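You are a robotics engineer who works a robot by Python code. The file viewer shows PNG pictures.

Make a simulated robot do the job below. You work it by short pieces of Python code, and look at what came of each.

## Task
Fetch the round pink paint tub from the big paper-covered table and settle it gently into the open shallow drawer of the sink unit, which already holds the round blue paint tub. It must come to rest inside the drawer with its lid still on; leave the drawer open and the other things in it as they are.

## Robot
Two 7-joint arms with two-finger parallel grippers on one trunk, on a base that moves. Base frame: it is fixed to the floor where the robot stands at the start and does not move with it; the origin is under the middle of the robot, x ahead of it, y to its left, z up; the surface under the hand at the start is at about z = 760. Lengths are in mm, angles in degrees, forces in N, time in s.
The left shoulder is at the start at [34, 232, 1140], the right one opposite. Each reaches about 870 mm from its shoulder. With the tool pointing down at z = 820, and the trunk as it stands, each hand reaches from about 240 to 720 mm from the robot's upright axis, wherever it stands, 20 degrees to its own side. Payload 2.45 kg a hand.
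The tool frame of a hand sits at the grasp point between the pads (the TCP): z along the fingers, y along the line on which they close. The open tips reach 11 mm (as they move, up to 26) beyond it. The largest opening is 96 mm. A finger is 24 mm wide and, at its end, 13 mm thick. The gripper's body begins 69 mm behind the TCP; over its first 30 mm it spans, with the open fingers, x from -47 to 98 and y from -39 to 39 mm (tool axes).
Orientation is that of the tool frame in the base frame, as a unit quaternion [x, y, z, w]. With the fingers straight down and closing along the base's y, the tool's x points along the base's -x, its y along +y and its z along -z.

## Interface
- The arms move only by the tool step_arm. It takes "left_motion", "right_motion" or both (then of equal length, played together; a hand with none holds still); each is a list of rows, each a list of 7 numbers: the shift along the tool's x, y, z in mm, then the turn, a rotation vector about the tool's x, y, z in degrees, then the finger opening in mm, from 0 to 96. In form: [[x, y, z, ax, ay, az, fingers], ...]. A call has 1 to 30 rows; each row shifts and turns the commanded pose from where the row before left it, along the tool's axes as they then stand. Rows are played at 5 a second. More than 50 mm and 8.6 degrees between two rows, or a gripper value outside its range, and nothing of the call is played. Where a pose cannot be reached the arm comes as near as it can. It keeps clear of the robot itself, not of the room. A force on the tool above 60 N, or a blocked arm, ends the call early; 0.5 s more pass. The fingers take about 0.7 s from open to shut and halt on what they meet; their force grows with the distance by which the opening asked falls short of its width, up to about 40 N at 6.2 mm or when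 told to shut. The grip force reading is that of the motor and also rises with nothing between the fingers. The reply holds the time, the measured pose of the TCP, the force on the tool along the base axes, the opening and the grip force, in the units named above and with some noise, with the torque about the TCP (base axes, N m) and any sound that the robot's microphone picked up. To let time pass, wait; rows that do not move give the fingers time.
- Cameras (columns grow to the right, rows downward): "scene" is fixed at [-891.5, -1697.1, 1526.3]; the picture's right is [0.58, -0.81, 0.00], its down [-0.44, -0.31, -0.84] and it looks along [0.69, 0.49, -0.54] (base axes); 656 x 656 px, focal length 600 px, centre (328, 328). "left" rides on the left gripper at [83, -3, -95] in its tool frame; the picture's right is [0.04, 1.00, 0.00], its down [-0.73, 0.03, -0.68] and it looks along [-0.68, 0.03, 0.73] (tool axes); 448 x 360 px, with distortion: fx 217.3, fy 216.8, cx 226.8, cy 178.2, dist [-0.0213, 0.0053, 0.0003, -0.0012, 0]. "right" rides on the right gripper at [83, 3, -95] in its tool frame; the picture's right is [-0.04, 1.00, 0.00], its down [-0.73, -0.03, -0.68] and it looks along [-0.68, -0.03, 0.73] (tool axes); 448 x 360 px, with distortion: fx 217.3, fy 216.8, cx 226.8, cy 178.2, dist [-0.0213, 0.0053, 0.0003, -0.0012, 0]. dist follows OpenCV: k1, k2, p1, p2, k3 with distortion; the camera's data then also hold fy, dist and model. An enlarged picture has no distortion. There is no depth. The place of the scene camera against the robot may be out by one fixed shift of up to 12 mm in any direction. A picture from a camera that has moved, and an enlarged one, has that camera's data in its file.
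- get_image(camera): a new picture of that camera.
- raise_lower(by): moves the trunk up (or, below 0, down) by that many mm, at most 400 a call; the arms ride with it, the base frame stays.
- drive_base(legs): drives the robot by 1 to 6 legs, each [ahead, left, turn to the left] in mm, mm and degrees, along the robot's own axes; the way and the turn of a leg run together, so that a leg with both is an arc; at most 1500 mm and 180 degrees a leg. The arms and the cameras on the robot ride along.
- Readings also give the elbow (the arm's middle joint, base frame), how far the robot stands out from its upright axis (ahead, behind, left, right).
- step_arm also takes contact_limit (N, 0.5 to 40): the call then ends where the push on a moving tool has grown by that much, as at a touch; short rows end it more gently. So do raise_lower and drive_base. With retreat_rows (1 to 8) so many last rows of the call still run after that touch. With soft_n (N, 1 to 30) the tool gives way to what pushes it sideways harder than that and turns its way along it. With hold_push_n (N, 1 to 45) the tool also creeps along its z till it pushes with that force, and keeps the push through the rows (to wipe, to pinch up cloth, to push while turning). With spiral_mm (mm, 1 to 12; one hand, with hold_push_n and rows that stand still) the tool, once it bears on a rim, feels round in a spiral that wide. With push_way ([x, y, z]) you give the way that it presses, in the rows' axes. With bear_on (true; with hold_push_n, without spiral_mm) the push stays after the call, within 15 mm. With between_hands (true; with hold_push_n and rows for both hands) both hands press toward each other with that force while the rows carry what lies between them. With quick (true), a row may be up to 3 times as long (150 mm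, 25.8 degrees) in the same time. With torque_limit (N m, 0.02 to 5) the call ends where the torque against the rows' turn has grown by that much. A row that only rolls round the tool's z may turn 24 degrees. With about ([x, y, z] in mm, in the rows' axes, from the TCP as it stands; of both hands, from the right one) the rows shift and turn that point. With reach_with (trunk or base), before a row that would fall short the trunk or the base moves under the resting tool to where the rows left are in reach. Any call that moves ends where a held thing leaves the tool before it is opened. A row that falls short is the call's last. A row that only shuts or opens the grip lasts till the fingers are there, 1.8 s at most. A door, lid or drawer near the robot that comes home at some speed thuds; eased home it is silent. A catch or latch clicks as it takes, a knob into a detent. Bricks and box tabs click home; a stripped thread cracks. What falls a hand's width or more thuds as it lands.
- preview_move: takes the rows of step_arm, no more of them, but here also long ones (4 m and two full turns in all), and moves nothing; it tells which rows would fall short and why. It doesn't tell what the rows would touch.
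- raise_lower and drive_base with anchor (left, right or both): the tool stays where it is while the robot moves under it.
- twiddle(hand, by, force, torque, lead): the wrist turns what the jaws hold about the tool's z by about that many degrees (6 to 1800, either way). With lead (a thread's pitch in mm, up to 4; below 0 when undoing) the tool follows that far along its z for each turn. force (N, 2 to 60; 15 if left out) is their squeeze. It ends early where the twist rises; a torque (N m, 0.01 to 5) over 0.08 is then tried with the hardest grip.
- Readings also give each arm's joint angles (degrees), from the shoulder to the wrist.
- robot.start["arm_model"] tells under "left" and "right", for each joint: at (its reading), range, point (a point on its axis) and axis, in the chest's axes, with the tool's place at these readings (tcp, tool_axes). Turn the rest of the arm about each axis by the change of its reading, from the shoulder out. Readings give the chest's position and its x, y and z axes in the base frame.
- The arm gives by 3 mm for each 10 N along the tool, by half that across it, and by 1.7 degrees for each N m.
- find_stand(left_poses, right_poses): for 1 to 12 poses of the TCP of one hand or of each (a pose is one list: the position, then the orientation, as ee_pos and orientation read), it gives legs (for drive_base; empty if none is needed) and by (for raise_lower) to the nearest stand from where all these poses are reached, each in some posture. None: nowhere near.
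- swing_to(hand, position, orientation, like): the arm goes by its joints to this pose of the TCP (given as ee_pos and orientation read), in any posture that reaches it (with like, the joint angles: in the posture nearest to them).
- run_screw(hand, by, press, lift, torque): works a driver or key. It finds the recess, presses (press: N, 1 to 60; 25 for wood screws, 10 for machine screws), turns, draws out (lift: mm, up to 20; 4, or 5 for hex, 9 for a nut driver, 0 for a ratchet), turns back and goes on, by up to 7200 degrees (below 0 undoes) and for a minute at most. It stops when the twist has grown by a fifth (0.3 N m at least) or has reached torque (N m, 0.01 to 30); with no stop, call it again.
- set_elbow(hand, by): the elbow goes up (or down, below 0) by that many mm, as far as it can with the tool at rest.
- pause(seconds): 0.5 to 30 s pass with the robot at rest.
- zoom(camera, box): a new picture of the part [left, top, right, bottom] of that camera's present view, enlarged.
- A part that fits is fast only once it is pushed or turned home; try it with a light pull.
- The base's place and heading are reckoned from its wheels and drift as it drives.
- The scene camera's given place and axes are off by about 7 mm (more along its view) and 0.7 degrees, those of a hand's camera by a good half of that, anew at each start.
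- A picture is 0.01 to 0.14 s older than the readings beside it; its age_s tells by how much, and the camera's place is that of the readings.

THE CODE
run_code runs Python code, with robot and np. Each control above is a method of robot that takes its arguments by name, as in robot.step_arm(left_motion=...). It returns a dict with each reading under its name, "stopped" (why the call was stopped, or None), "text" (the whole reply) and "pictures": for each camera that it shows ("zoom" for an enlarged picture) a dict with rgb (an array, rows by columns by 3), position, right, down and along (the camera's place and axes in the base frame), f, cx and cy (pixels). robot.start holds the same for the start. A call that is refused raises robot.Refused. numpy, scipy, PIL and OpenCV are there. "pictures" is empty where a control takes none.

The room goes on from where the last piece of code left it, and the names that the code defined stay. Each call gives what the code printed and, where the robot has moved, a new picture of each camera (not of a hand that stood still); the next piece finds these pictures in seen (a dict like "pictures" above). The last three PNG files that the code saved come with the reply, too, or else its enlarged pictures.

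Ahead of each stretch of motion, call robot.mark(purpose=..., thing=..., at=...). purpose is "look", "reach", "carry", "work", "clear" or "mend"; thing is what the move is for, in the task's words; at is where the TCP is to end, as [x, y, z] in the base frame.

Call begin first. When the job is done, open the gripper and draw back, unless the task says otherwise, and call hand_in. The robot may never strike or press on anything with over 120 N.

Request:
begin()

```text
The code runs in /workdir/runs/start0.
t: 0.0
left_ee_pos: [425.4, 153.5, 1148.4]
left_orientation: [0.0, 1.0, 0.001, -0.001]
left_ft_force: [-0.2, -0.3, 0.1]
left_torque: [0.02, 0.01, -0.01]
left_gripper_width: 96.2
left_grasp_force: 0.0
left_joint angles: [106.3, 37.0, -67.9, 105.0, -71.4, 115.2, -105.8]
left_elbow: [315.9, 416.5, 1211.6]
right_ee_pos: [424.3, -159.6, 1167.8]
right_orientation: [-0.001, 1.0, 0.0, -0.001]
right_ft_force: [-0.2, 0.0, 0.5]
right_torque: [0.0, -0.03, -0.02]
right_gripper_width: 96.1
right_grasp_force: 0.0
right_joint angles: [110.3, 37.8, -69.9, 103.5, -68.7, 115.2, -107.1]
right_elbow: [310.5, -419.4, 1233.5]
trunk travel left (down, up): [-309.0, 258.0]
robot x, y, heading: [0.6, 0.2, -0.2]
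stands out: [473.0, 293.0, 491.0, 495.0]
chest position: [19.2, -0.4, 1141.1]
chest axes: [[0.9973, 0.0, -0.0731], [0.0, 1.0, 0.0], [0.0731, 0.0, 0.9973]]
at 0 s; pictures: scene, right, left
```

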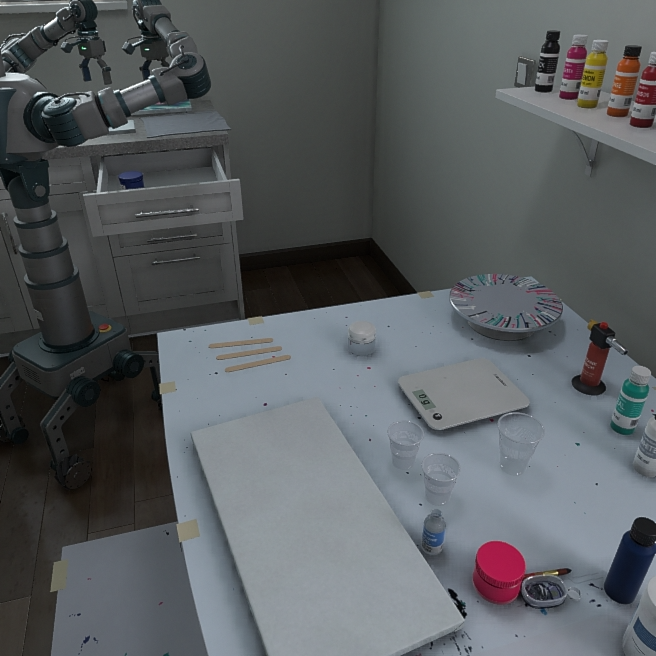

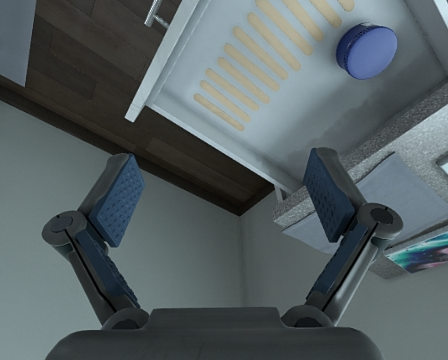

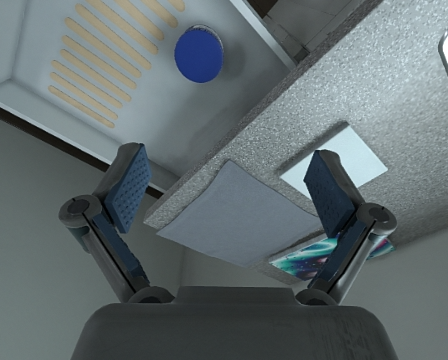

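```python
import numpy as np, cv2
from PIL import Image
from scipy.spatial.transform import Rotation as Rot
S=robot.start
print(S.keys())
for k,p in S['pictures'].items():
    print(k,{a:(b if a!='rgb' else b.shape) for a,b in p.items()})
print(S['arm_model'])
P0=S['pictures']
z1=robot.zoom(camera='scene',box=[420,490,620,650])
z2=robot.zoom(camera='scene',box=[60,90,280,310])
z3=robot.zoom(camera='scene',box=[0,260,260,520])
print(z1['text'])
print({a:(b if a!='rgb' else b.shape) for a,b in z1['pictures']['zoom'].items()})
```

```text
dict_keys(['stopped', 'text', 't', 'left_ee_pos', 'left_orientation', 'left_ft_force', 'left_torque', 'left_gripper_width', 'left_grasp_force', 'left_joint angles', 'left_elbow', 'right_ee_pos', 'right_orientation', 'right_ft_force', 'right_torque', 'right_gripper_width', 'right_grasp_force', 'right_joint angles', 'right_elbow', 'trunk travel left (down, up)', 'robot x, y, heading', 'stands out', 'chest position', 'chest axes', 'pictures', 'arm_model'])
scene {'position': array([ -891.5, -1697.1,  1526.3]), 'right': array([ 0.5803, -0.8144,  0.    ]), 'down': array([-0.4393, -0.313 , -0.842 ]), 'along': array([ 0.6857,  0.4887, -0.5394]), 'f': 599.5, 'cx': 328.0, 'cy': 328.0, 'age_s': 0.078, 'rgb': (656, 656, 3)}
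right {'position': array([ 340.9, -156.6, 1262.8]), 'right': array([ 3.940e-02,  9.992e-01, -2.000e-04]), 'down': array([ 0.7338, -0.0287,  0.6788]), 'along': array([ 0.6782, -0.0269, -0.7343]), 'f': 217.3, 'cx': 226.8, 'cy': 178.2, 'fy': 216.8, 'dist': array([-0.0213,  0.0053,  0.0003, -0.0012,  0.    ]), 'model': 'radial', 'age_s': 0.052, 'rgb': (360, 448, 3)}
left {'position': array([ 341.8,  147.9, 1244.3]), 'right': array([-3.900e-02,  9.993e-01, -3.000e-04]), 'down': array([0.7345, 0.0288, 0.678 ]), 'along': array([ 0.6775,  0.0263, -0.7351]), 'f': 217.3, 'cx': 226.8, 'cy': 178.2, 'fy': 216.8, 'dist': array([-0.0213,  0.0053,  0.0003, -0.0012,  0.    ]), 'model': 'radial', 'age_s': 0.029, 'rgb': (360, 448, 3)}
{'left': {'at': [106.28, 36.97, -67.86, 105.04, -71.41, 115.18, -105.8], 'range': [[-66.0, 170.0], [-23.0, 147.0], [-147.0, 147.0], [2.0, 144.0], [-164.0, 164.0], [-115.0, 115.0], [-172.0, 172.0]], 'point': [[15.0, 161.5, 1.0], [15.0, 232.4, 1.0], [93.9, 294.4, 24.4], [290.9, 416.4, 94.8], [338.4, 339.9, 150.5], [384.4, 152.4, 245.9], [388.6, 152.4, 191.1]], 'axis': [[0.0, -1.0, 0.0], [-0.2845, 0.0, 0.9587], [-0.7659, -0.6015, -0.2273], [0.4808, -0.3011, -0.8235], [-0.2135, 0.8707, -0.4431], [0.9593, 0.2726, 0.0733], [-0.0762, 0.0, 0.9971]], 'slides': [False, False, False, False, False, False, False], 'tcp': [400.1, 152.4, 39.9], 'tool_axes': [[-0.9971, -0.0004, -0.0762], [-0.0004, 1.0, 0.0], [0.0762, 0.0, -0.9971]]}, 'right': {'at': [110.34, 37.76, -69.91, 103.5, -68.69, 115.18, -107.13], 'range': [[-66.0, 170.0], [-23.0, 147.0], [-147.0, 147.0], [2.0, 144.0], [-164.0, 164.0], [-115.0, 115.0], [-172.0, 172.0]], 'point': [[15.0, -161.4, 1.0], [15.0, -232.3, 1.0], [91.2, -295.4, 29.6], [281.7, -419.9, 112.3], [330.2, -345.1, 169.3], [380.5, -158.7, 265.1], [384.7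, -158.7, 210.2]], 'axis': [[0.0, -1.0, 0.0], [0.3516, 0.0, -0.9362], [0.7401, -0.6124, 0.278], [-0.5271, -0.2716, 0.8052], [0.2332, 0.865, 0.4444], [-0.9529, 0.2945, -0.0731], [0.0764, -0.0002, -0.9971]], 'slides': [False, False, False, False, False, False, False], 'tcp': [396.3, -158.8, 59.1], 'tool_axes': [[-0.9971, 0.0, -0.0764], [0.0, 1.0, -0.0002], [0.0764, -0.0002, -0.9971]]}}
3.28 times; it has an f, cx and cy of its own
{'position': array([ -891.5, -1697.1,  1526.3]), 'right': array([ 0.5803, -0.8144,  0.    ]), 'down': array([-0.4393, -0.313 , -0.842 ]), 'along': array([ 0.6857,  0.4887, -0.5394]), 'f': 1966.5, 'cx': -301.8, 'cy': -419.8, 'age_s': 0.078, 'rgb': (656, 656, 3)}
at 0 s; pictures: 002_zoom.png, 003_zoom.png, 004_zoom.png
```

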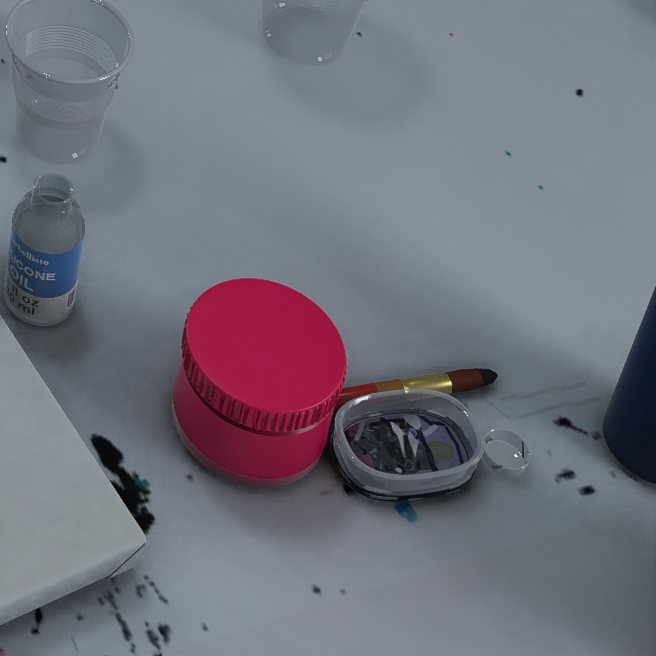

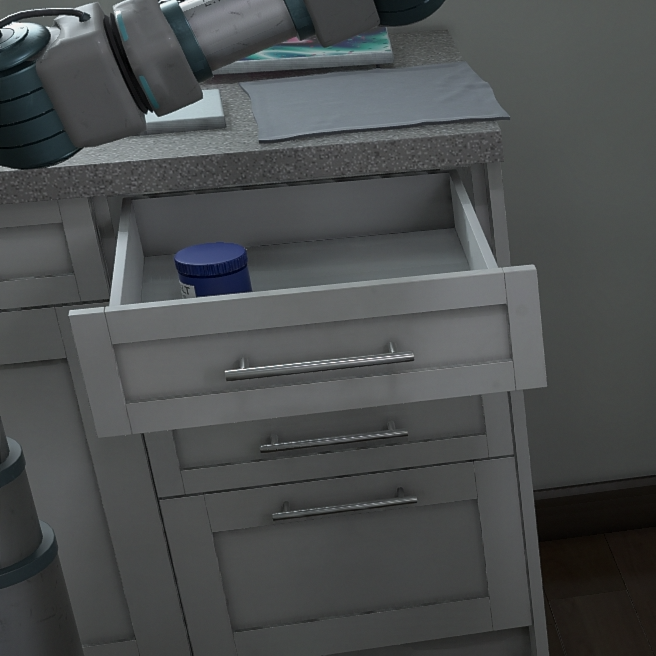

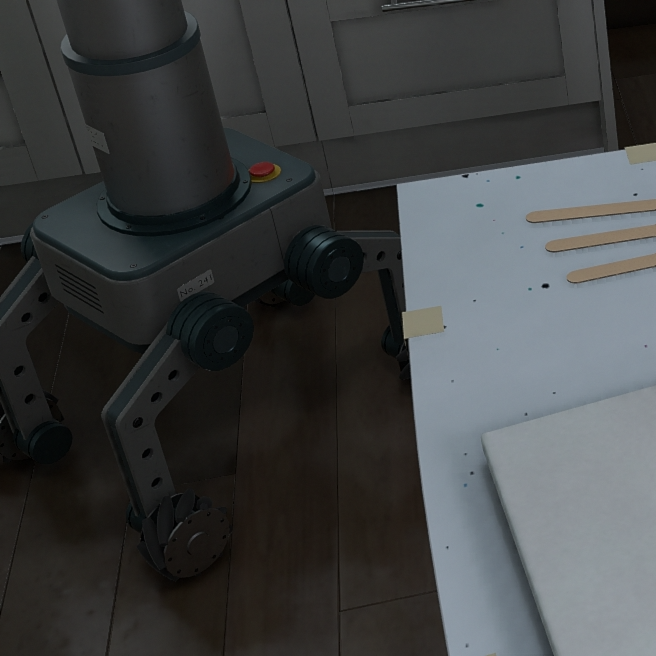

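```python
def ray(p,u,v):
    if 'dist' in p and p.get('dist') is not None:
        K=np.array([[p['f'],0,p['cx']],[0,p.get('fy',p['f']),p['cy']],[0,0,1]],float)
        x,y=cv2.undistortPoints(np.array([[[u,v]]],float),K,np.array(p['dist'],float))[0,0]
    else:
        x=(u-p['cx'])/p['f'];y=(v-p['cy'])/p.get('fy',p['f'])
    d=np.array(p['along'])+x*np.array(p['right'])+y*np.array(p['down'])
    return np.array(p['position'],float),d/np.linalg.norm(d)
def onz(p,u,v,z):
    o,d=ray(p,u,v);return o+d*(z-o[2])/d[2]
def proj(p,X):
    X=np.atleast_2d(np.array(X,float))-np.array(p['position'])
    c=np.stack([X@np.array(p['right']),X@np.array(p['down']),X@np.array(p['along'])],1)
    K=np.array([[p['f'],0,p['cx']],[0,p.get('fy',p['f']),p['cy']],[0,0,1]],float)
    dist=np.array(p['dist'],float) if p.get('dist') is not None else np.zeros(5)
    return cv2.projectPoints(c,np.zeros(3),np.zeros(3),K,dist)[0][:,0,:]
def tri(obs):
    A=np.zeros((3,3));b=np.zeros(3);rs=[]
    for p,u,v in obs:
        o,d=ray(p,u,v);M=np.eye(3)-np.outer(d,d);A+=M;b+=M@o;rs.append((o,M))
    X=np.linalg.solve(A,b)
    return X.round(1),[round(float(np.linalg.norm(M@(X-o))),1) for o,M in rs]
np.set_printoptions(suppress=True,precision=3)
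Z1=z1['pictures']['zoom'];Z2=z2['pictures']['zoom'];Z3=z3['pictures']['zoom']
ZR=robot.zoom(camera='right',box=[110,0,410,240])['pictures']['zoom']
ZL=robot.zoom(camera='left',box=[0,0,310,250])['pictures']['zoom']
print(ZR['rgb'].shape,ZL['rgb'].shape)
def up(p,name,s=2,g=1.0):
    a=(255*(p['rgb']/255.)**g).astype(np.uint8)
    Image.fromarray(a).resize((a.shape[1]*s,a.shape[0]*s),Image.LANCZOS).save(name)
up(ZR,'zr.png');up(ZL,'zl.png');up(P0['scene'],'sc.png',2,0.65)
```

```text
(358, 448, 3) (358, 448, 3)
at 0 s; pictures: zr.png, zl.png, sc.png
```

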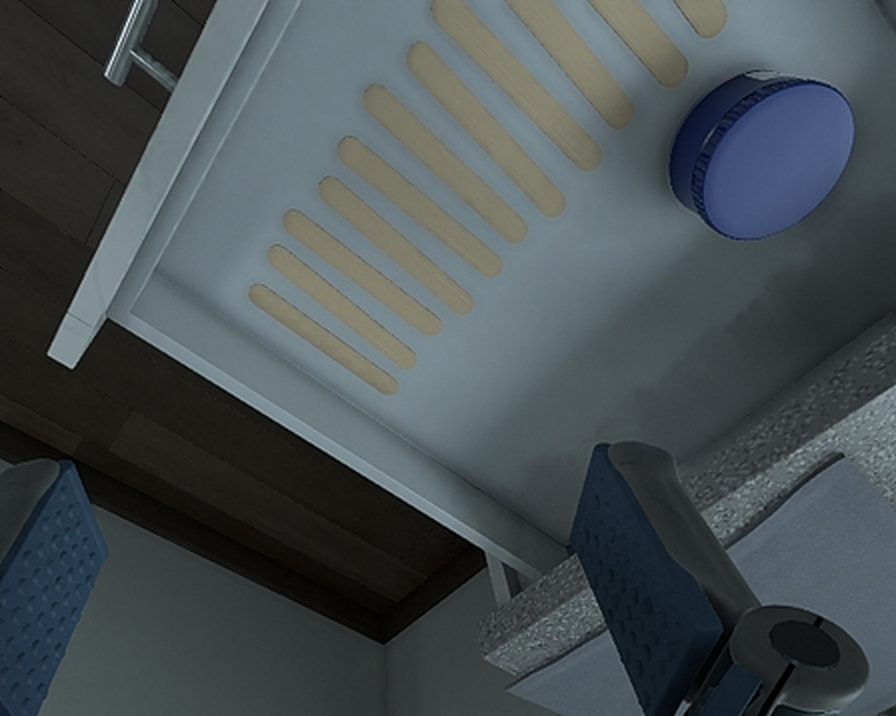

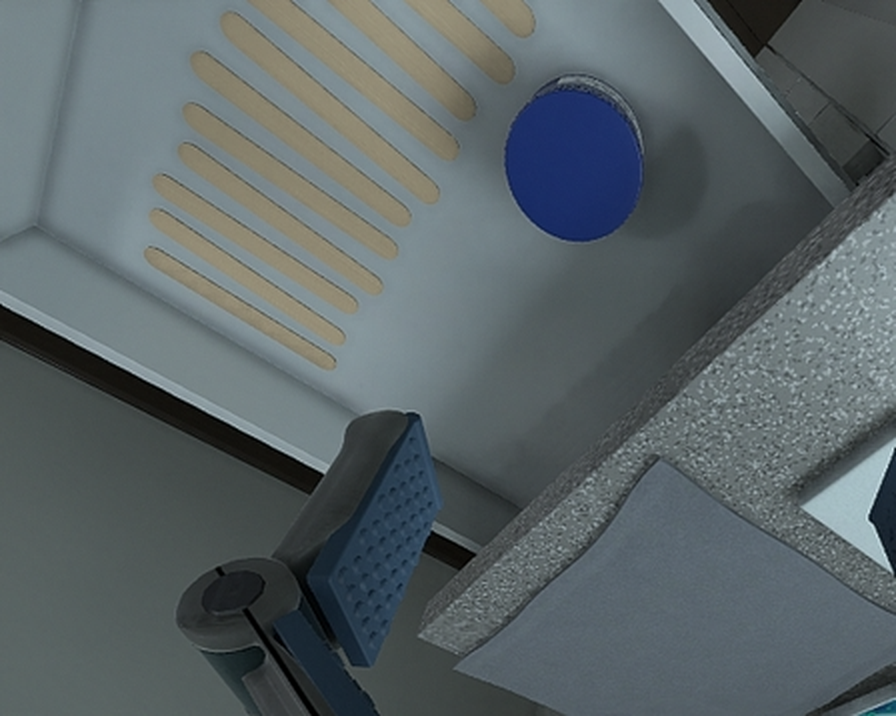

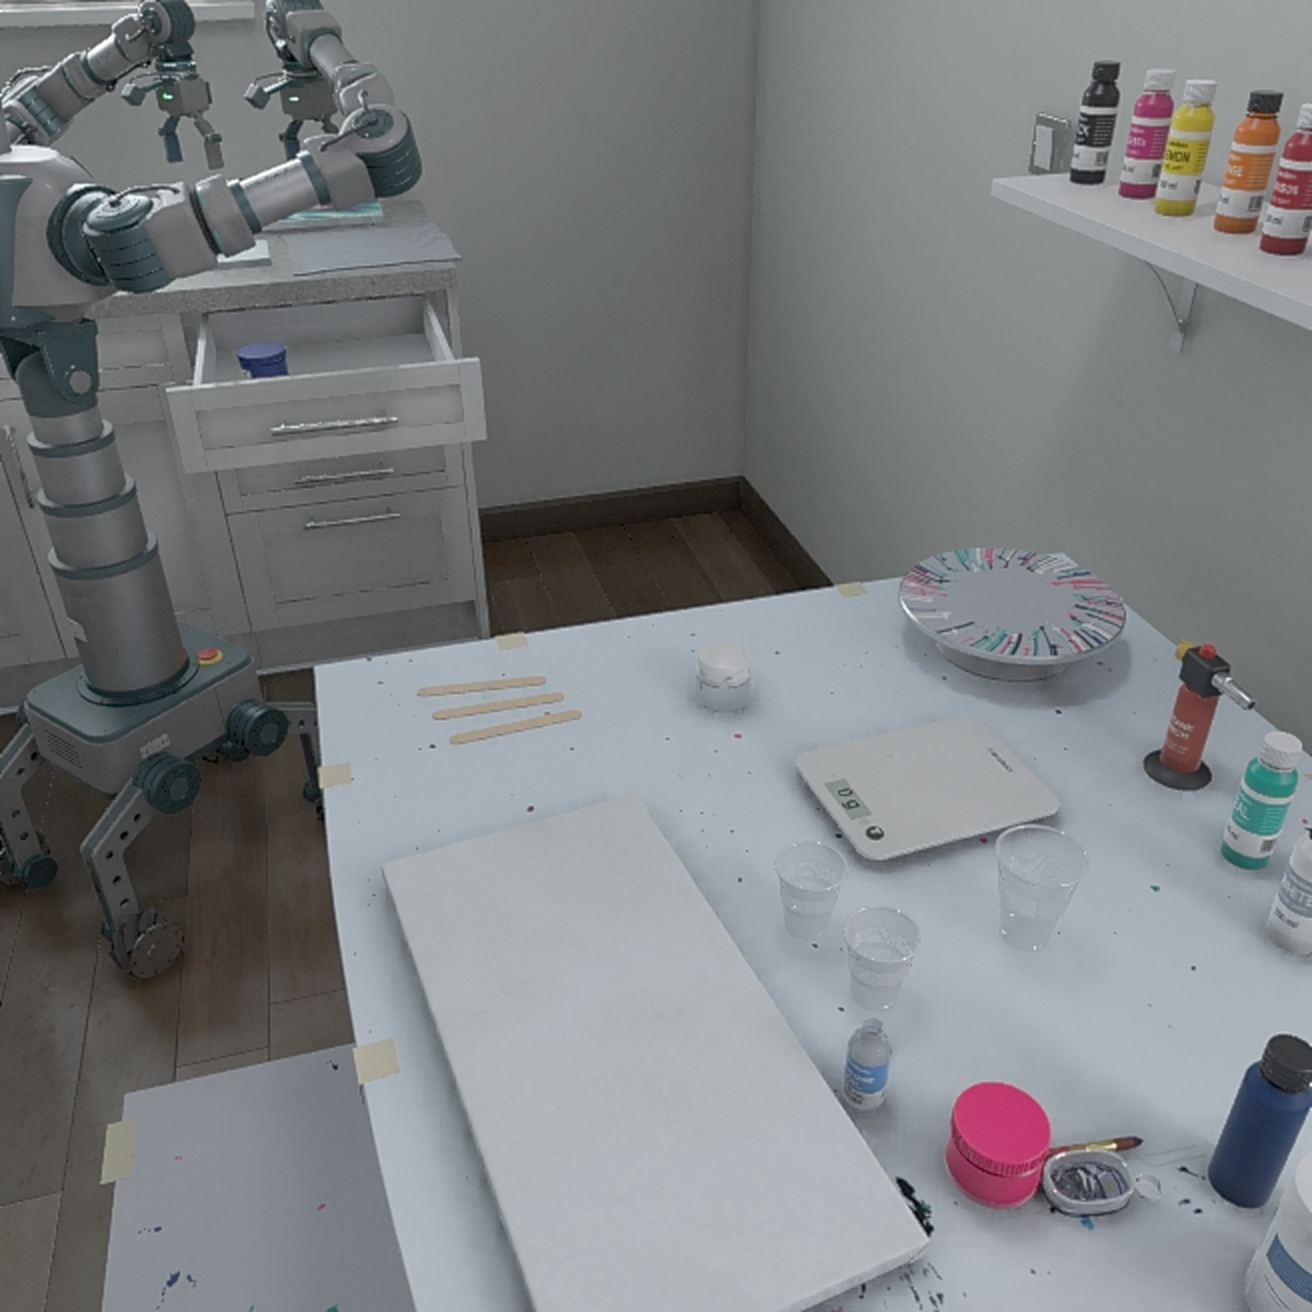

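```python
def h(u,v,s=2): return ((u+0.5)/s-0.5,(v+0.5)/s-0.5)
SC=P0['scene']
print('blue lid',tri([(ZR,*h(779,160)),(ZL,*h(574,165))]),tri([(ZR,*h(779,160)),(ZL,*h(574,165)),(Z2,211,253)]))
print('stick1 front',tri([(ZR,*h(252,289)),(ZL,*h(147,251))]))
print('stick1 back',tri([(ZR,*h(396,390)),(ZL,*h(335,366))]))
print('stick7 back',tri([(ZR,*h(561,213)),(ZL,*h(437,200))]))
print('stick11 back',tri([(ZR,*h(717,36)),(ZL,*h(529,35))]))
print('floor corner',tri([(ZR,*h(157,269)),(ZL,*h(37,224))]))
print('cloth corner',tri([(ZR,*h(843,455)),(ZL,*h(660,459)),(Z2,259,141)]))
print('cloth corner2',tri([(ZR,*h(507,689)),(ZL,*h(455,669)),(Z2,509,118)]))
print('counter corner top',tri([(ZR,*h(483,657)),(ZL,*h(419,635)),(Z2,500,130)]))
print('front top corner',tri([(ZR,*h(48,354)),(Z2,537,270)]))
print('handle end',tri([(ZR,*h(114,80)),(Z2,414,357)]))
for nm,(u,v) in dict(wallcorner=(742,510),wall2=(826,588),wall1=(485,545),plinthR=(477,640),plinthL=(260,672),wheel=(145,975),paper1=(124,1095),paper2=(355,1045),paper3=(100,1311)).items():
    print(nm,onz(SC,*h(u,v),0))
for z in (720,760,800,900):
    print(z)
    for nm,(u,v) in dict(c1=(315,667),c2=(1065,553),e1=(325,790),e2=(356,1045),e3=(412,1311),e4=(1311,760),tubbase=(992,1175)).items():
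        print(' ',nm,onz(SC,*h(u,v),z))
```

```text
blue lid (array([443.9, 102.8, 823.5]), [2.6, 2.6]) (array([437.2, 107.5, 824.2]), [10.3, 5.8, 15.6])
stick1 front (array([ 534. , -240.4,  757.6]), [4.1, 4.1])
stick1 back (array([ 628.6, -124.6,  759.1]), [3.9, 3.9])
stick7 back (array([486.5,  -5.6, 760.8]), [3.5, 3.5])
stick11 back (array([387.3,  71.7, 762.6]), [3.1, 3.1])
floor corner (array([ 515.8, -312.1,  758.5]), [3.4, 3.4])
cloth corner (array([584.6, 165.2, 921.6]), [14.7, 6.0, 20.4])
cloth corner2 (array([832.2, -19.7, 928.8]), [15.9, 5.2, 15.1])
counter corner top (array([788.6, -44.7, 924.9]), [16.2, 5.2, 14.2])
front top corner (array([ 516.1, -350.7,  877.8]), [12.9, 12.9])
handle end (array([ 382.1, -288.9,  801.8]), [13.8, 13.8])
wallcorner [1838.43  -57.69    0.  ]
wall2 [1571.582 -480.983    0.   ]
wall1 [1238.733  402.504   -0.   ]
plinthR [857.629  81.119   0.   ]
plinthL [462.377 394.151   0.   ]
wheel [-248.538 -190.971    0.   ]
paper1 [-409.987 -371.494   -0.   ]
paper2 [-144.654 -584.505    0.   ]
paper3 [-621.753 -634.009   -0.   ]
720
  c1 [-129.738 -638.423  720.   ]
  c2 [  700.189 -1285.496   720.   ]
  e1 [-284.887 -832.393  720.   ]
  e2 [ -496.483 -1110.023   720.   ]
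  e3 [ -627.127 -1306.538   720.   ]
  e4 [  379.104 -1674.543   720.   ]
  tubbase [ -304.206 -1585.137   720.   ]
760
  c1 [-167.528 -690.944  760.   ]
  c2 [  621.226 -1305.915   760.   ]
  e1 [-314.981 -875.29   760.   ]
  e2 [ -516.079 -1139.147   760.   ]
  e3 [ -640.243 -1325.914   760.   ]
  e4 [  316.07  -1675.662   760.   ]
  tubbase [ -333.342 -1590.691   760.   ]
800
  c1 [-205.319 -743.464  800.   ]
  c2 [  542.264 -1326.334   800.   ]
  e1 [-345.074 -918.188  800.   ]
  e2 [ -535.676 -1168.272   800.   ]
  e3 [ -653.358 -1345.289   800.   ]
  e4 [  253.036 -1676.781   800.   ]
  tubbase [ -362.477 -1596.246   800.   ]
900
  c1 [-299.795 -874.765  900.   ]
  c2 [  344.857 -1377.383   900.   ]
  e1 [ -420.308 -1025.432   900.   ]
  e2 [ -584.667 -1241.083   900.   ]
  e3 [ -686.146 -1393.728   900.   ]
  e4 [   95.452 -1679.579   900.   ]
  tubbase [ -435.315 -1610.132   900.   ]
at 0 s; pictures: none, as the robot has not moved
```

```python
Z4=robot.zoom(camera='scene',box=[462,522,572,632])['pictures']['zoom']
Z5=robot.zoom(camera='right',box=[325,10,405,90])['pictures']['zoom']
Z6=robot.zoom(camera='scene',box=[50,0,160,110])['pictures']['zoom']
up(Z4,'a.png',2,0.75);up(Z5,'b.png',2,0.7);up(Z6,'c.png',1,0.7)
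```

```text
at 0 s; pictures: a.png, b.png, c.png
```

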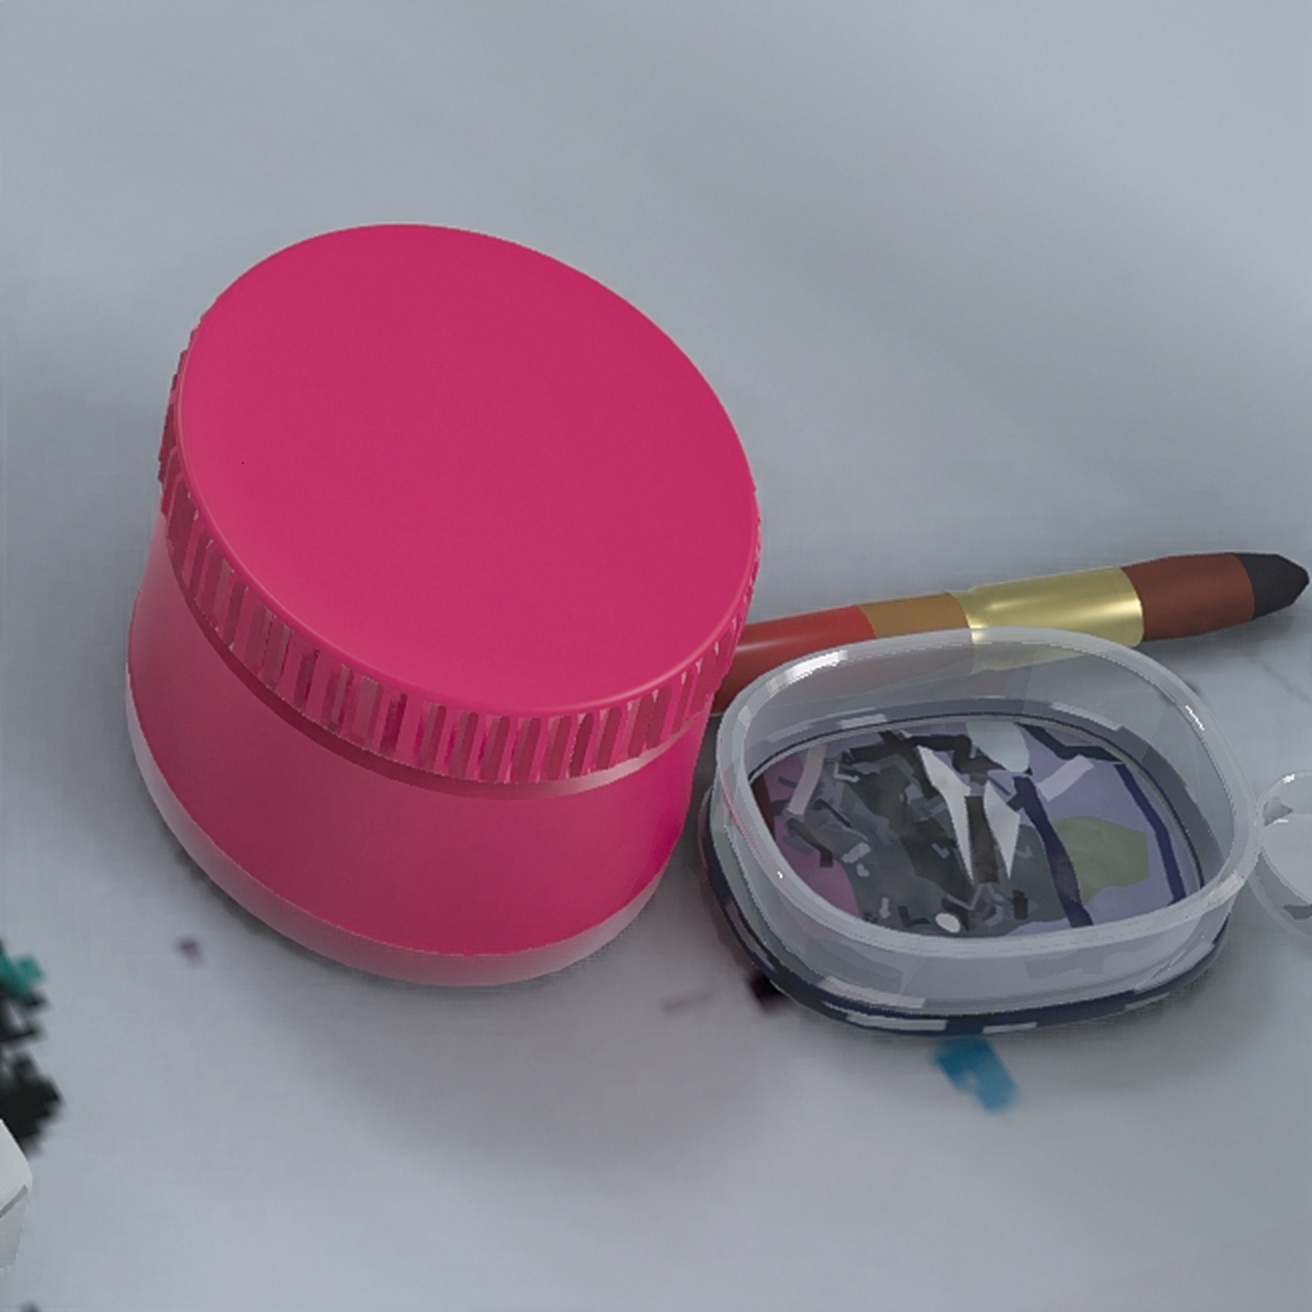

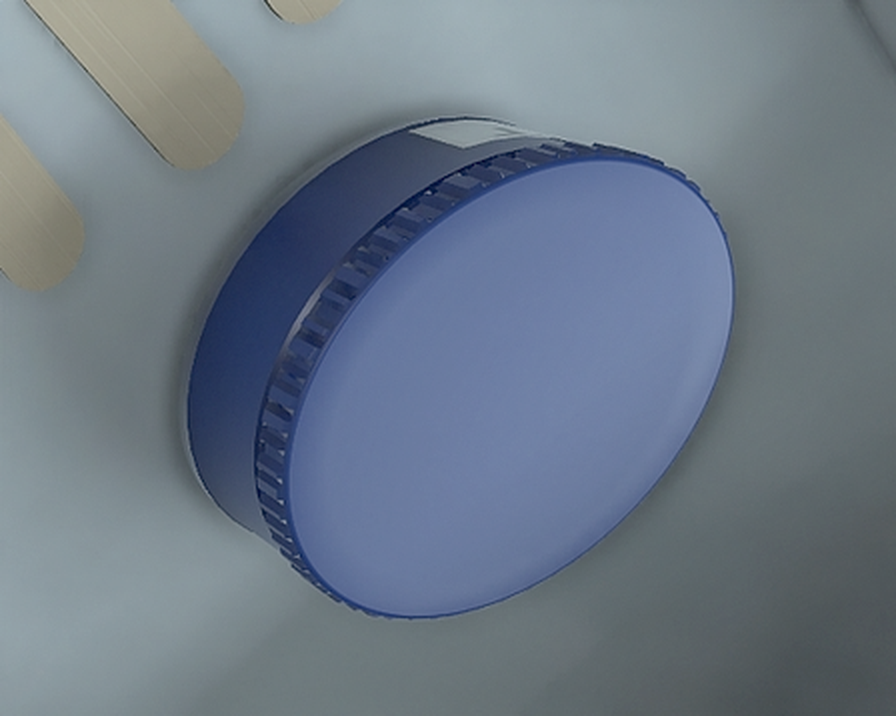

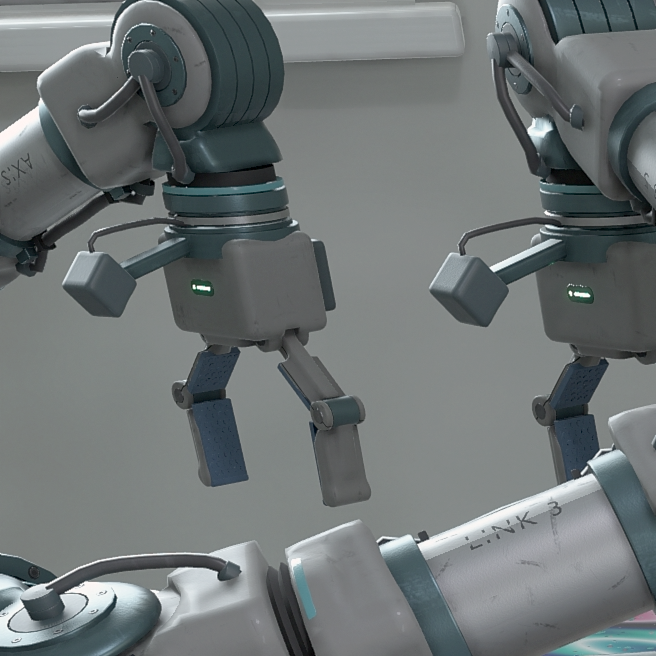

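```python
from scipy.optimize import least_squares
def circ(P):
    P=np.array(P)[:,:2];A=np.c_[2*P,np.ones(len(P))];s=np.linalg.lstsq(A,(P**2).sum(1),rcond=None)[0]
    r=np.sqrt(s[2]+s[0]**2+s[1]**2);return s[:2].round(1),round(r,1),round(np.std(np.linalg.norm(P-s[:2],axis=1)),2)
top=[(400,224),(300,243),(220,300),(178,400),(205,520),(300,635),(420,700),(540,716),(660,690),(740,620),(760,520),(720,410),(620,305),(510,243)]
bot=[(126,710),(150,790),(220,880),(330,955),(460,986),(560,970),(630,925)]
paint=[(130,690),(170,790),(260,880),(380,940),(480,955),(580,935),(660,875)]
lidb=[(165,530),(215,635),(300,712),(400,762),(510,782),(600,770),(680,732)]
for z in (815,820,825,830): print('top',z,circ([onz(Z4,*h(*q),z) for q in top]))
for z in (805,810,815): print('lidb',z,circ([onz(Z4,*h(*q),z) for q in lidb]))
for z in (760,763): print('bot',z,circ([onz(Z4,*h(*q),z) for q in bot]))
for z in (765,770): print('paint',z,circ([onz(Z4,*h(*q),z) for q in paint]))
btop=[(600,156),(700,195),(735,280),(700,420),(600,540),(420,618),(320,580),(288,480),(340,330),(460,205)]
for z in (820,825): print('blue',circ([onz(Z5,*h(*q),z) for q in btop]))
# room angle
a=onz(SC,*h(315,667),760);b=onz(SC,*h(1065,553),760);c=onz(SC,*h(412,1311),760)
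print(np.degrees(np.arctan2(*(b-a)[1::-1])),np.degrees(np.arctan2(*(a-c)[1::-1])))
a=onz(ZR,*h(48,354),875);b=onz(ZR,*h(218,0),875);print(a,b,np.degrees(np.arctan2(*(a-b)[1::-1])))
a=onz(ZL,*h(419,635),920);b=onz(ZL,*h(895,185),920);print(a,b,np.degrees(np.arctan2(*(a-b)[1::-1])))
print('left tips proj',proj(Z6,[[425.4,153.5+48,1137.4],[425.4,153.5-55,1137.4]]))
```

```text
top 815 (array([ -331.3, -1588.6]), np.float64(32.5), np.float64(0.31))
top 820 (array([ -335.2, -1589.4]), np.float64(32.2), np.float64(0.3))
top 825 (array([ -339.1, -1590.1]), np.float64(32.0), np.float64(0.3))
top 830 (array([ -343.1, -1590.9]), np.float64(31.8), np.float64(0.3))
lidb 805 (array([ -332.2, -1588.5]), np.float64(33.0), np.float64(0.15))
lidb 810 (array([ -336.1, -1589.2]), np.float64(32.7), np.float64(0.15))
lidb 815 (array([ -340., -1590.]), np.float64(32.5), np.float64(0.15))
bot 760 (array([ -327.6, -1588.2]), np.float64(32.5), np.float64(0.12))
bot 763 (array([ -329.8, -1588.7]), np.float64(32.3), np.float64(0.12))
paint 765 (array([ -326.4, -1587.8]), np.float64(33.1), np.float64(0.09))
paint 770 (array([ -330.1, -1588.5]), np.float64(32.9), np.float64(0.09))
blue (array([451.4, 105.7]), np.float64(42.6), np.float64(0.22))
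blue (array([450.2, 102.8]), np.float64(42.1), np.float64(0.22))
-37.942610839361 53.33353270681237
[ 530.054 -361.79   875.   ] [ 356.554 -217.858  875.   ] -39.678353761738784
[797.234 -42.64  920.   ] [421.002 267.944 920.   ] -39.54008760359124
left tips proj [[287.704 474.996]
 [403.741 495.453]]
at 0 s; pictures: none, as the robot has not moved
```

```python
Z7=robot.zoom(camera='scene',box=[195,300,305,410])['pictures']['zoom']
obs=[(Z6,[425.4,153.5+48,1137.4],(230,484)),(Z6,[425.4,153.5-57,1137.4],(347,503)),
     (Z2,[443.9,102.8,823.5],(211,253))]
obs.append((Z2,tri([(ZR,*h(843,455)),(ZL,*h(660,459))])[0],(259,141)))
obs.append((Z2,tri([(ZR,*h(507,689)),(ZL,*h(455,669))])[0],(509,118)))
def corr(p,x):
    R=Rot.from_rotvec(np.radians(x[:3]));q=dict(p)
    for k in('right','down','along'):q[k]=R.apply(p[k])
    q['position']=np.array(p['position'])+x[3:6];return q
def res(x):
    r=[]
    for i,(p,X,uv) in enumerate(obs):
        r+=list((proj(corr(p,x),X)[0]-uv)/p['f']*2200/(2 if i<2 else 6))
    return np.r_[r,x[:3]/0.5,x[3:]/7]
xs=least_squares(res,np.zeros(6)).x;print(xs,res(xs))
TH=np.radians(-39.2)
eU=np.array([np.cos(TH),np.sin(TH),0]);eV=np.array([-np.sin(TH),np.cos(TH),0]);eZ=np.array([0,0,1.])
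def uv(X):X=np.array(X,float);return np.array([X@eU,X@eV,X[2]]).round(1)
def xy(U,V,z=0):return U*eU+V*eV+z*eZ
SCc=corr(SC,xs);Z4c=corr(Z4,xs);Z1c=corr(Z1,xs)
c,r,_=circ([onz(Z4c,*h(*q),811) for q in top]);print(c,r,uv([*c,811]))
for nm,(u,v,z) in dict(c1=(315,667,760),c2=(1065,553,760),e1=(325,790,760),e2=(356,1045,760),e3=(412,1311,760),oil=(864,1095,760),cup=(874,992,760),bluebottle=(1242,1180,760),white=(1290,1300,760),cont=(1087,1188,760),brushtip=(1141,1141,765),brush2=(1048,1151,765),canvascorner=(928,1242,780),wheel=(145,975,0),wheelF=(322,818,0),paper1=(124,1095,0),shelf=(993,180,1300)).items():
    X=onz(SCc,*h(u,v),z);print(nm,X,uv(X))
for nm,X in dict(blue=[443.9,102.8,823.5],s1f=[534,-240.4,757.6],s1b=[628.6,-124.6,759],s7b=[486.5,-5.6,760],fc=[515.8,-312.1,758.5],cc=[797,-42.6,920],c2=[421,268,920],front=[530,-362,875]).items():print(nm,uv(X))
```

```text
[ 0.12   0.082 -0.738  1.792 -3.104  0.405] [-0.209 -0.276  0.466  0.133 -1.152  0.397 -0.05  -0.003  0.832  0.03
  0.24   0.164 -1.476  0.256 -0.443  0.058]
[ -326.1 -1596.9] 32.6 [  756.6 -1443.6   811. ]
c1 [-152.52  -699.936  760.   ] [ 324.2 -638.8  760. ]
c2 [  624.939 -1327.386   760.   ] [1323.2 -633.7  760. ]
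e1 [-302.753 -882.899  760.   ] [ 323.4 -875.5  760. ]
e2 [ -507.707 -1144.773   760.   ] [  330.1 -1208.    760. ]
e3 [ -634.506 -1330.276   760.   ] [  349.1 -1431.9   760. ]
oil [ -322.456 -1494.906   760.   ] [  694.9 -1362.3   760. ]
cup [ -227.106 -1456.587   760.   ] [  744.6 -1272.3   760. ]
bluebottle [ -235.205 -1745.574   760.   ] [  921.  -1501.4   760. ]
white [ -307.582 -1790.749   760.   ] [  893.4 -1582.1   760. ]
cont [ -303.302 -1657.859   760.   ] [  812.8 -1476.4   760. ]
brushtip [ -248.101 -1678.218   765.   ] [  868.4 -1457.3   765. ]
brush2 [ -294.148 -1625.864   765.   ] [  799.6 -1445.9   765. ]
canvascorner [ -416.201 -1585.839   780.   ] [  679.8 -1492.    780. ]
wheel [-228.43  -196.683    0.   ] [ -52.7 -296.8    0. ]
wheelF [ 216.196 -133.694    0.   ] [252.  33.   0.]
paper1 [-392.52  -375.544    0.   ] [ -66.8 -539.1    0. ]
shelf [  244.321 -1289.997  1300.   ] [1004.7 -845.3 1300. ]
blue [279.  360.2 823.5]
s1f [565.8 151.2 757.6]
s1b [565.9 300.7 759. ]
s7b [380.5 303.1 760. ]
fc [597.   84.1 758.5]
cc [644.6 470.7 920. ]
c2 [156.9 473.8 920. ]
front [639.5  54.4 875. ]
at 0 s; pictures: 010_zoom.png
```

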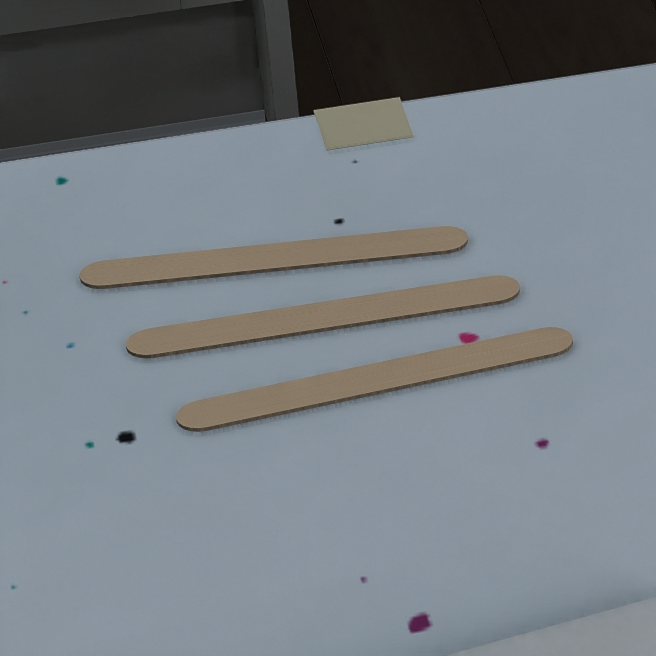

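```python
Z7c=corr(Z7,xs)
for a,b in [((80,275),(468,237)),((126,344),(520,287)),((177,417),(573,338))]:
    print(np.linalg.norm(onz(Z7c,*a,762)-onz(Z7c,*b,762)))
def Rdown(yaw,pitch=0):
    return Rot.from_euler('z',yaw,degrees=True)*Rot.from_euler('y',-pitch,degrees=True)*Rot.from_quat([0,1,0,0])
tub=np.array([-326.1,-1596.9,792])
for hand in('left','right'):
  for yaw in (-39,-64):
    q=list(Rdown(yaw).as_quat())
    r=robot.find_stand(**{hand+'_poses':[[*tub,*q],[*(tub+[0,0,150]),*q]]})
    print(hand,yaw,r['text'])
# floor seen by the scene camera
for p in [(0,400),(0,500),(0,655),(205,655),(178,520)]: print(p,uv(onz(SCc,*p,0)))
```

```text
147.33260342324684
147.39382404463225
147.31378153746118
left -39 legs: [[-675.0, -1200.0, 0.0], [0.0, 0.0, -60.0]]
by: 0.0
left -64 legs: [[-675.0, -1200.0, 0.0], [0.0, 0.0, -60.0]]
by: 0.0
right -39 legs: [[-450.0, -900.0, 0.0]]
by: 0.0
right -64 legs: [[-450.0, -900.0, 0.0]]
by: 0.0
(0, 400) [-360.9  267.2    0. ]
(0, 500) [-275.9 -288.8    0. ]
(0, 655) [-191.5 -841.     0. ]
(205, 655) [ 311.6 -986.7    0. ]
(178, 520) [ 276.9 -533.4    0. ]
at 0 s; pictures: scene
```

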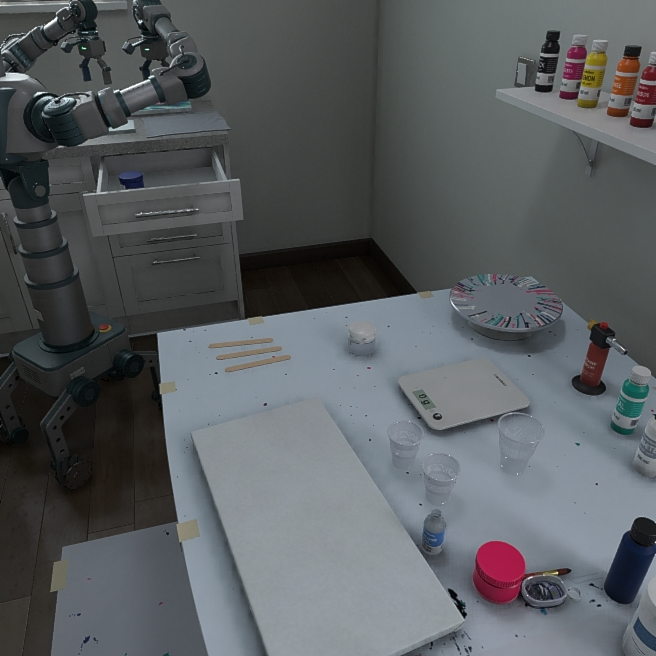

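```python
def leg(p0,p1):
    th=p1[2]-p0[2];c=np.array(p1[:2])-np.array(p0[:2])
    a=np.radians(-(p0[2]+th/2));R=np.array([[np.cos(a),-np.sin(a)],[np.sin(a),np.cos(a)]])
    b=R@c/np.sinc(np.radians(th)/2/np.pi);return [float(b[0]),float(b[1]),float(th)]
def along(p0,l,s):
    th=l[2]*s;a=np.radians(p0[2]+th/2);R=np.array([[np.cos(a),-np.sin(a)],[np.sin(a),np.cos(a)]])
    return np.r_[np.array(p0[:2])+R@np.array(l[:2])*s*np.sinc(np.radians(th)/2/np.pi),p0[2]+th]
def boxdist(p,X):
    a=np.radians(-p[2]);R=np.array([[np.cos(a),-np.sin(a)],[np.sin(a),np.cos(a)]]);d=np.abs(R@(np.array(X[:2])-p[:2]))-[295,230]
    return np.linalg.norm(np.maximum(d,0))
DC=onz(corr(Z2,xs),70,311,875);print('drawer corner',uv(DC))
TC=xy(324,-630)
p0=S['robot x, y, heading'];p1=[*xy(-100,-500)[:2],-100];L=leg(p0,p1);print(L)
ds=[(boxdist(along(p0,L,s),TC),np.linalg.norm(along(p0,L,s)[:2]-DC[:2])) for s in np.linspace(0,1,21)]
print(np.min(ds,0))
assert np.min(ds,0)[0]>60 and np.min(ds,0)[1]>125
robot.mark(purpose='reach',thing='round pink paint tub',at=[-317,-1595,782])
r=robot.drive_base(legs=[L]);print(r['text'])
```

```text
drawer corner [149.9  49.7 875. ]
[-4.417194711061513, -581.2161821713161, -99.8]
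[ 51.131 151.049]
Traceback (most recent call last):
  File "code8", line 17, in <module>
    assert np.min(ds,0)[0]>60 and np.min(ds,0)[1]>125
           ^^^^^^^^^^^^^^^^^^^^^^^^^^^^^^^^^^^^^^^^^^
AssertionError
at 0 s; pictures: none, as the robot has not moved
```

```python
p1=[*xy(-135,-480)[:2],-102];L=leg(p0,p1);print(L)
ds=[(boxdist(along(p0,L,s),TC),np.linalg.norm(along(p0,L,s)[:2]-DC[:2])) for s in np.linspace(0,1,21)]
print(np.min(ds,0),p1)
assert np.min(ds,0)[0]>60 and np.min(ds,0)[1]>125
robot.mark(purpose='reach',thing='round pink paint tub',at=[-317,-1595,782])
r=robot.drive_base(legs=[L]);print(r['text'])
```

```text
[-38.167782781925844, -570.2122834389963, -101.8]
[ 75.223 152.82 ] [np.float64(-407.99157125419265), np.float64(-286.6493987182513), -102]
t: 5.1
left_ee_pos: [-358.4, -734.2, 1147.3]
left_orientation: [0.789, 0.615, 0.001, -0.001]
left_ft_force: [-0.4, 0.3, -0.4]
left_torque: [-0.01, 0.0, 0.0]
left_gripper_width: 96.2
left_grasp_force: 0.1
left_joint angles: [106.2, 37.0, -67.9, 105.1, -71.4, 115.2, -105.8]
left_elbow: [-76.1, -691.0, 1211.6]
right_ee_pos: [-659.5, -657.3, 1168.0]
right_orientation: [0.789, 0.615, 0.001, -0.001]
right_ft_force: [-0.8, 0.2, -0.4]
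right_torque: [0.05, 0.0, 0.03]
right_gripper_width: 96.1
right_grasp_force: 0.0
right_joint angles: [110.3, 37.8, -69.9, 103.5, -68.7, 115.2, -107.1]
right_elbow: [-886.6, -481.4, 1232.0]
trunk travel left (down, up): [-309.0, 258.0]
robot x, y, heading: [-399.8, -288.8, -104.0]
stands out: [473.0, 310.0, 491.0, 495.0]
chest position: [-406.4, -302.7, 1140.0]
chest axes: [[-0.244, -0.967, -0.073], [0.9696, -0.2447, 0.0001], [-0.018, -0.0708, 0.9973]]
cut short: leg 1
at 5 s; pictures: scene, right, left
```

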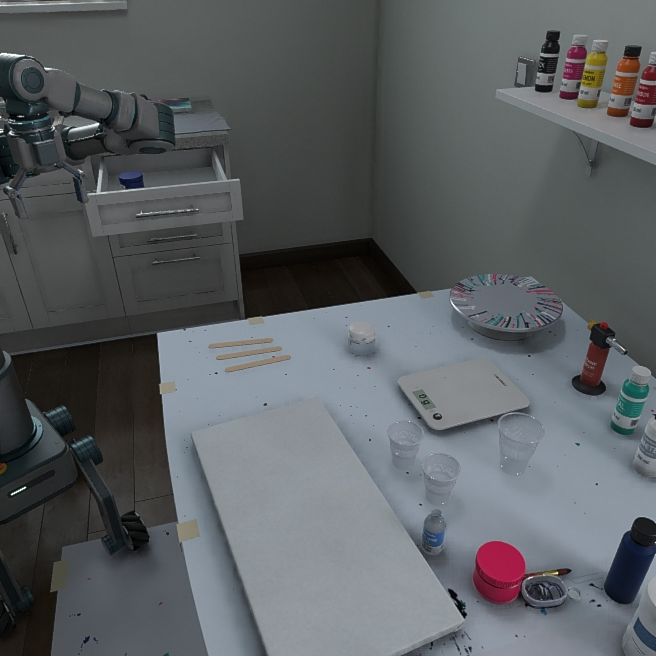

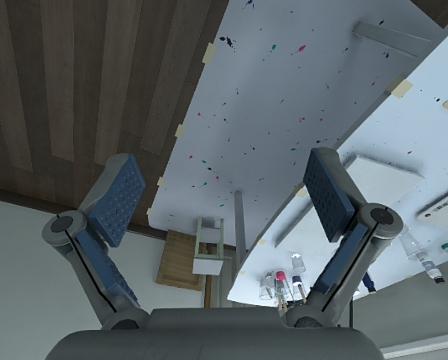

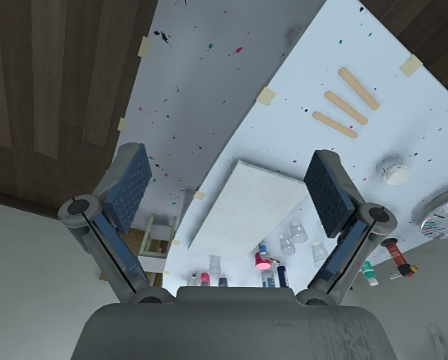

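```python
print(r['stopped'],{k:v for k,v in r.items() if k not in S})
R1=r;P1=dict(seen)
ZR1=robot.zoom(camera='right',box=[120,0,448,310])['pictures']['zoom']
ZL1=robot.zoom(camera='left',box=[185,205,335,300])['pictures']['zoom']
ZS1=robot.zoom(camera='scene',box=[0,380,260,640])['pictures']['zoom']
up(ZR1,'a.png',2,0.7);up(ZL1,'b.png',2,0.9);up(ZS1,'c.png',1,0.6)
```

```text
None {'cut short': 'leg 1'}
at 5 s; pictures: a.png, b.png, c.png
```

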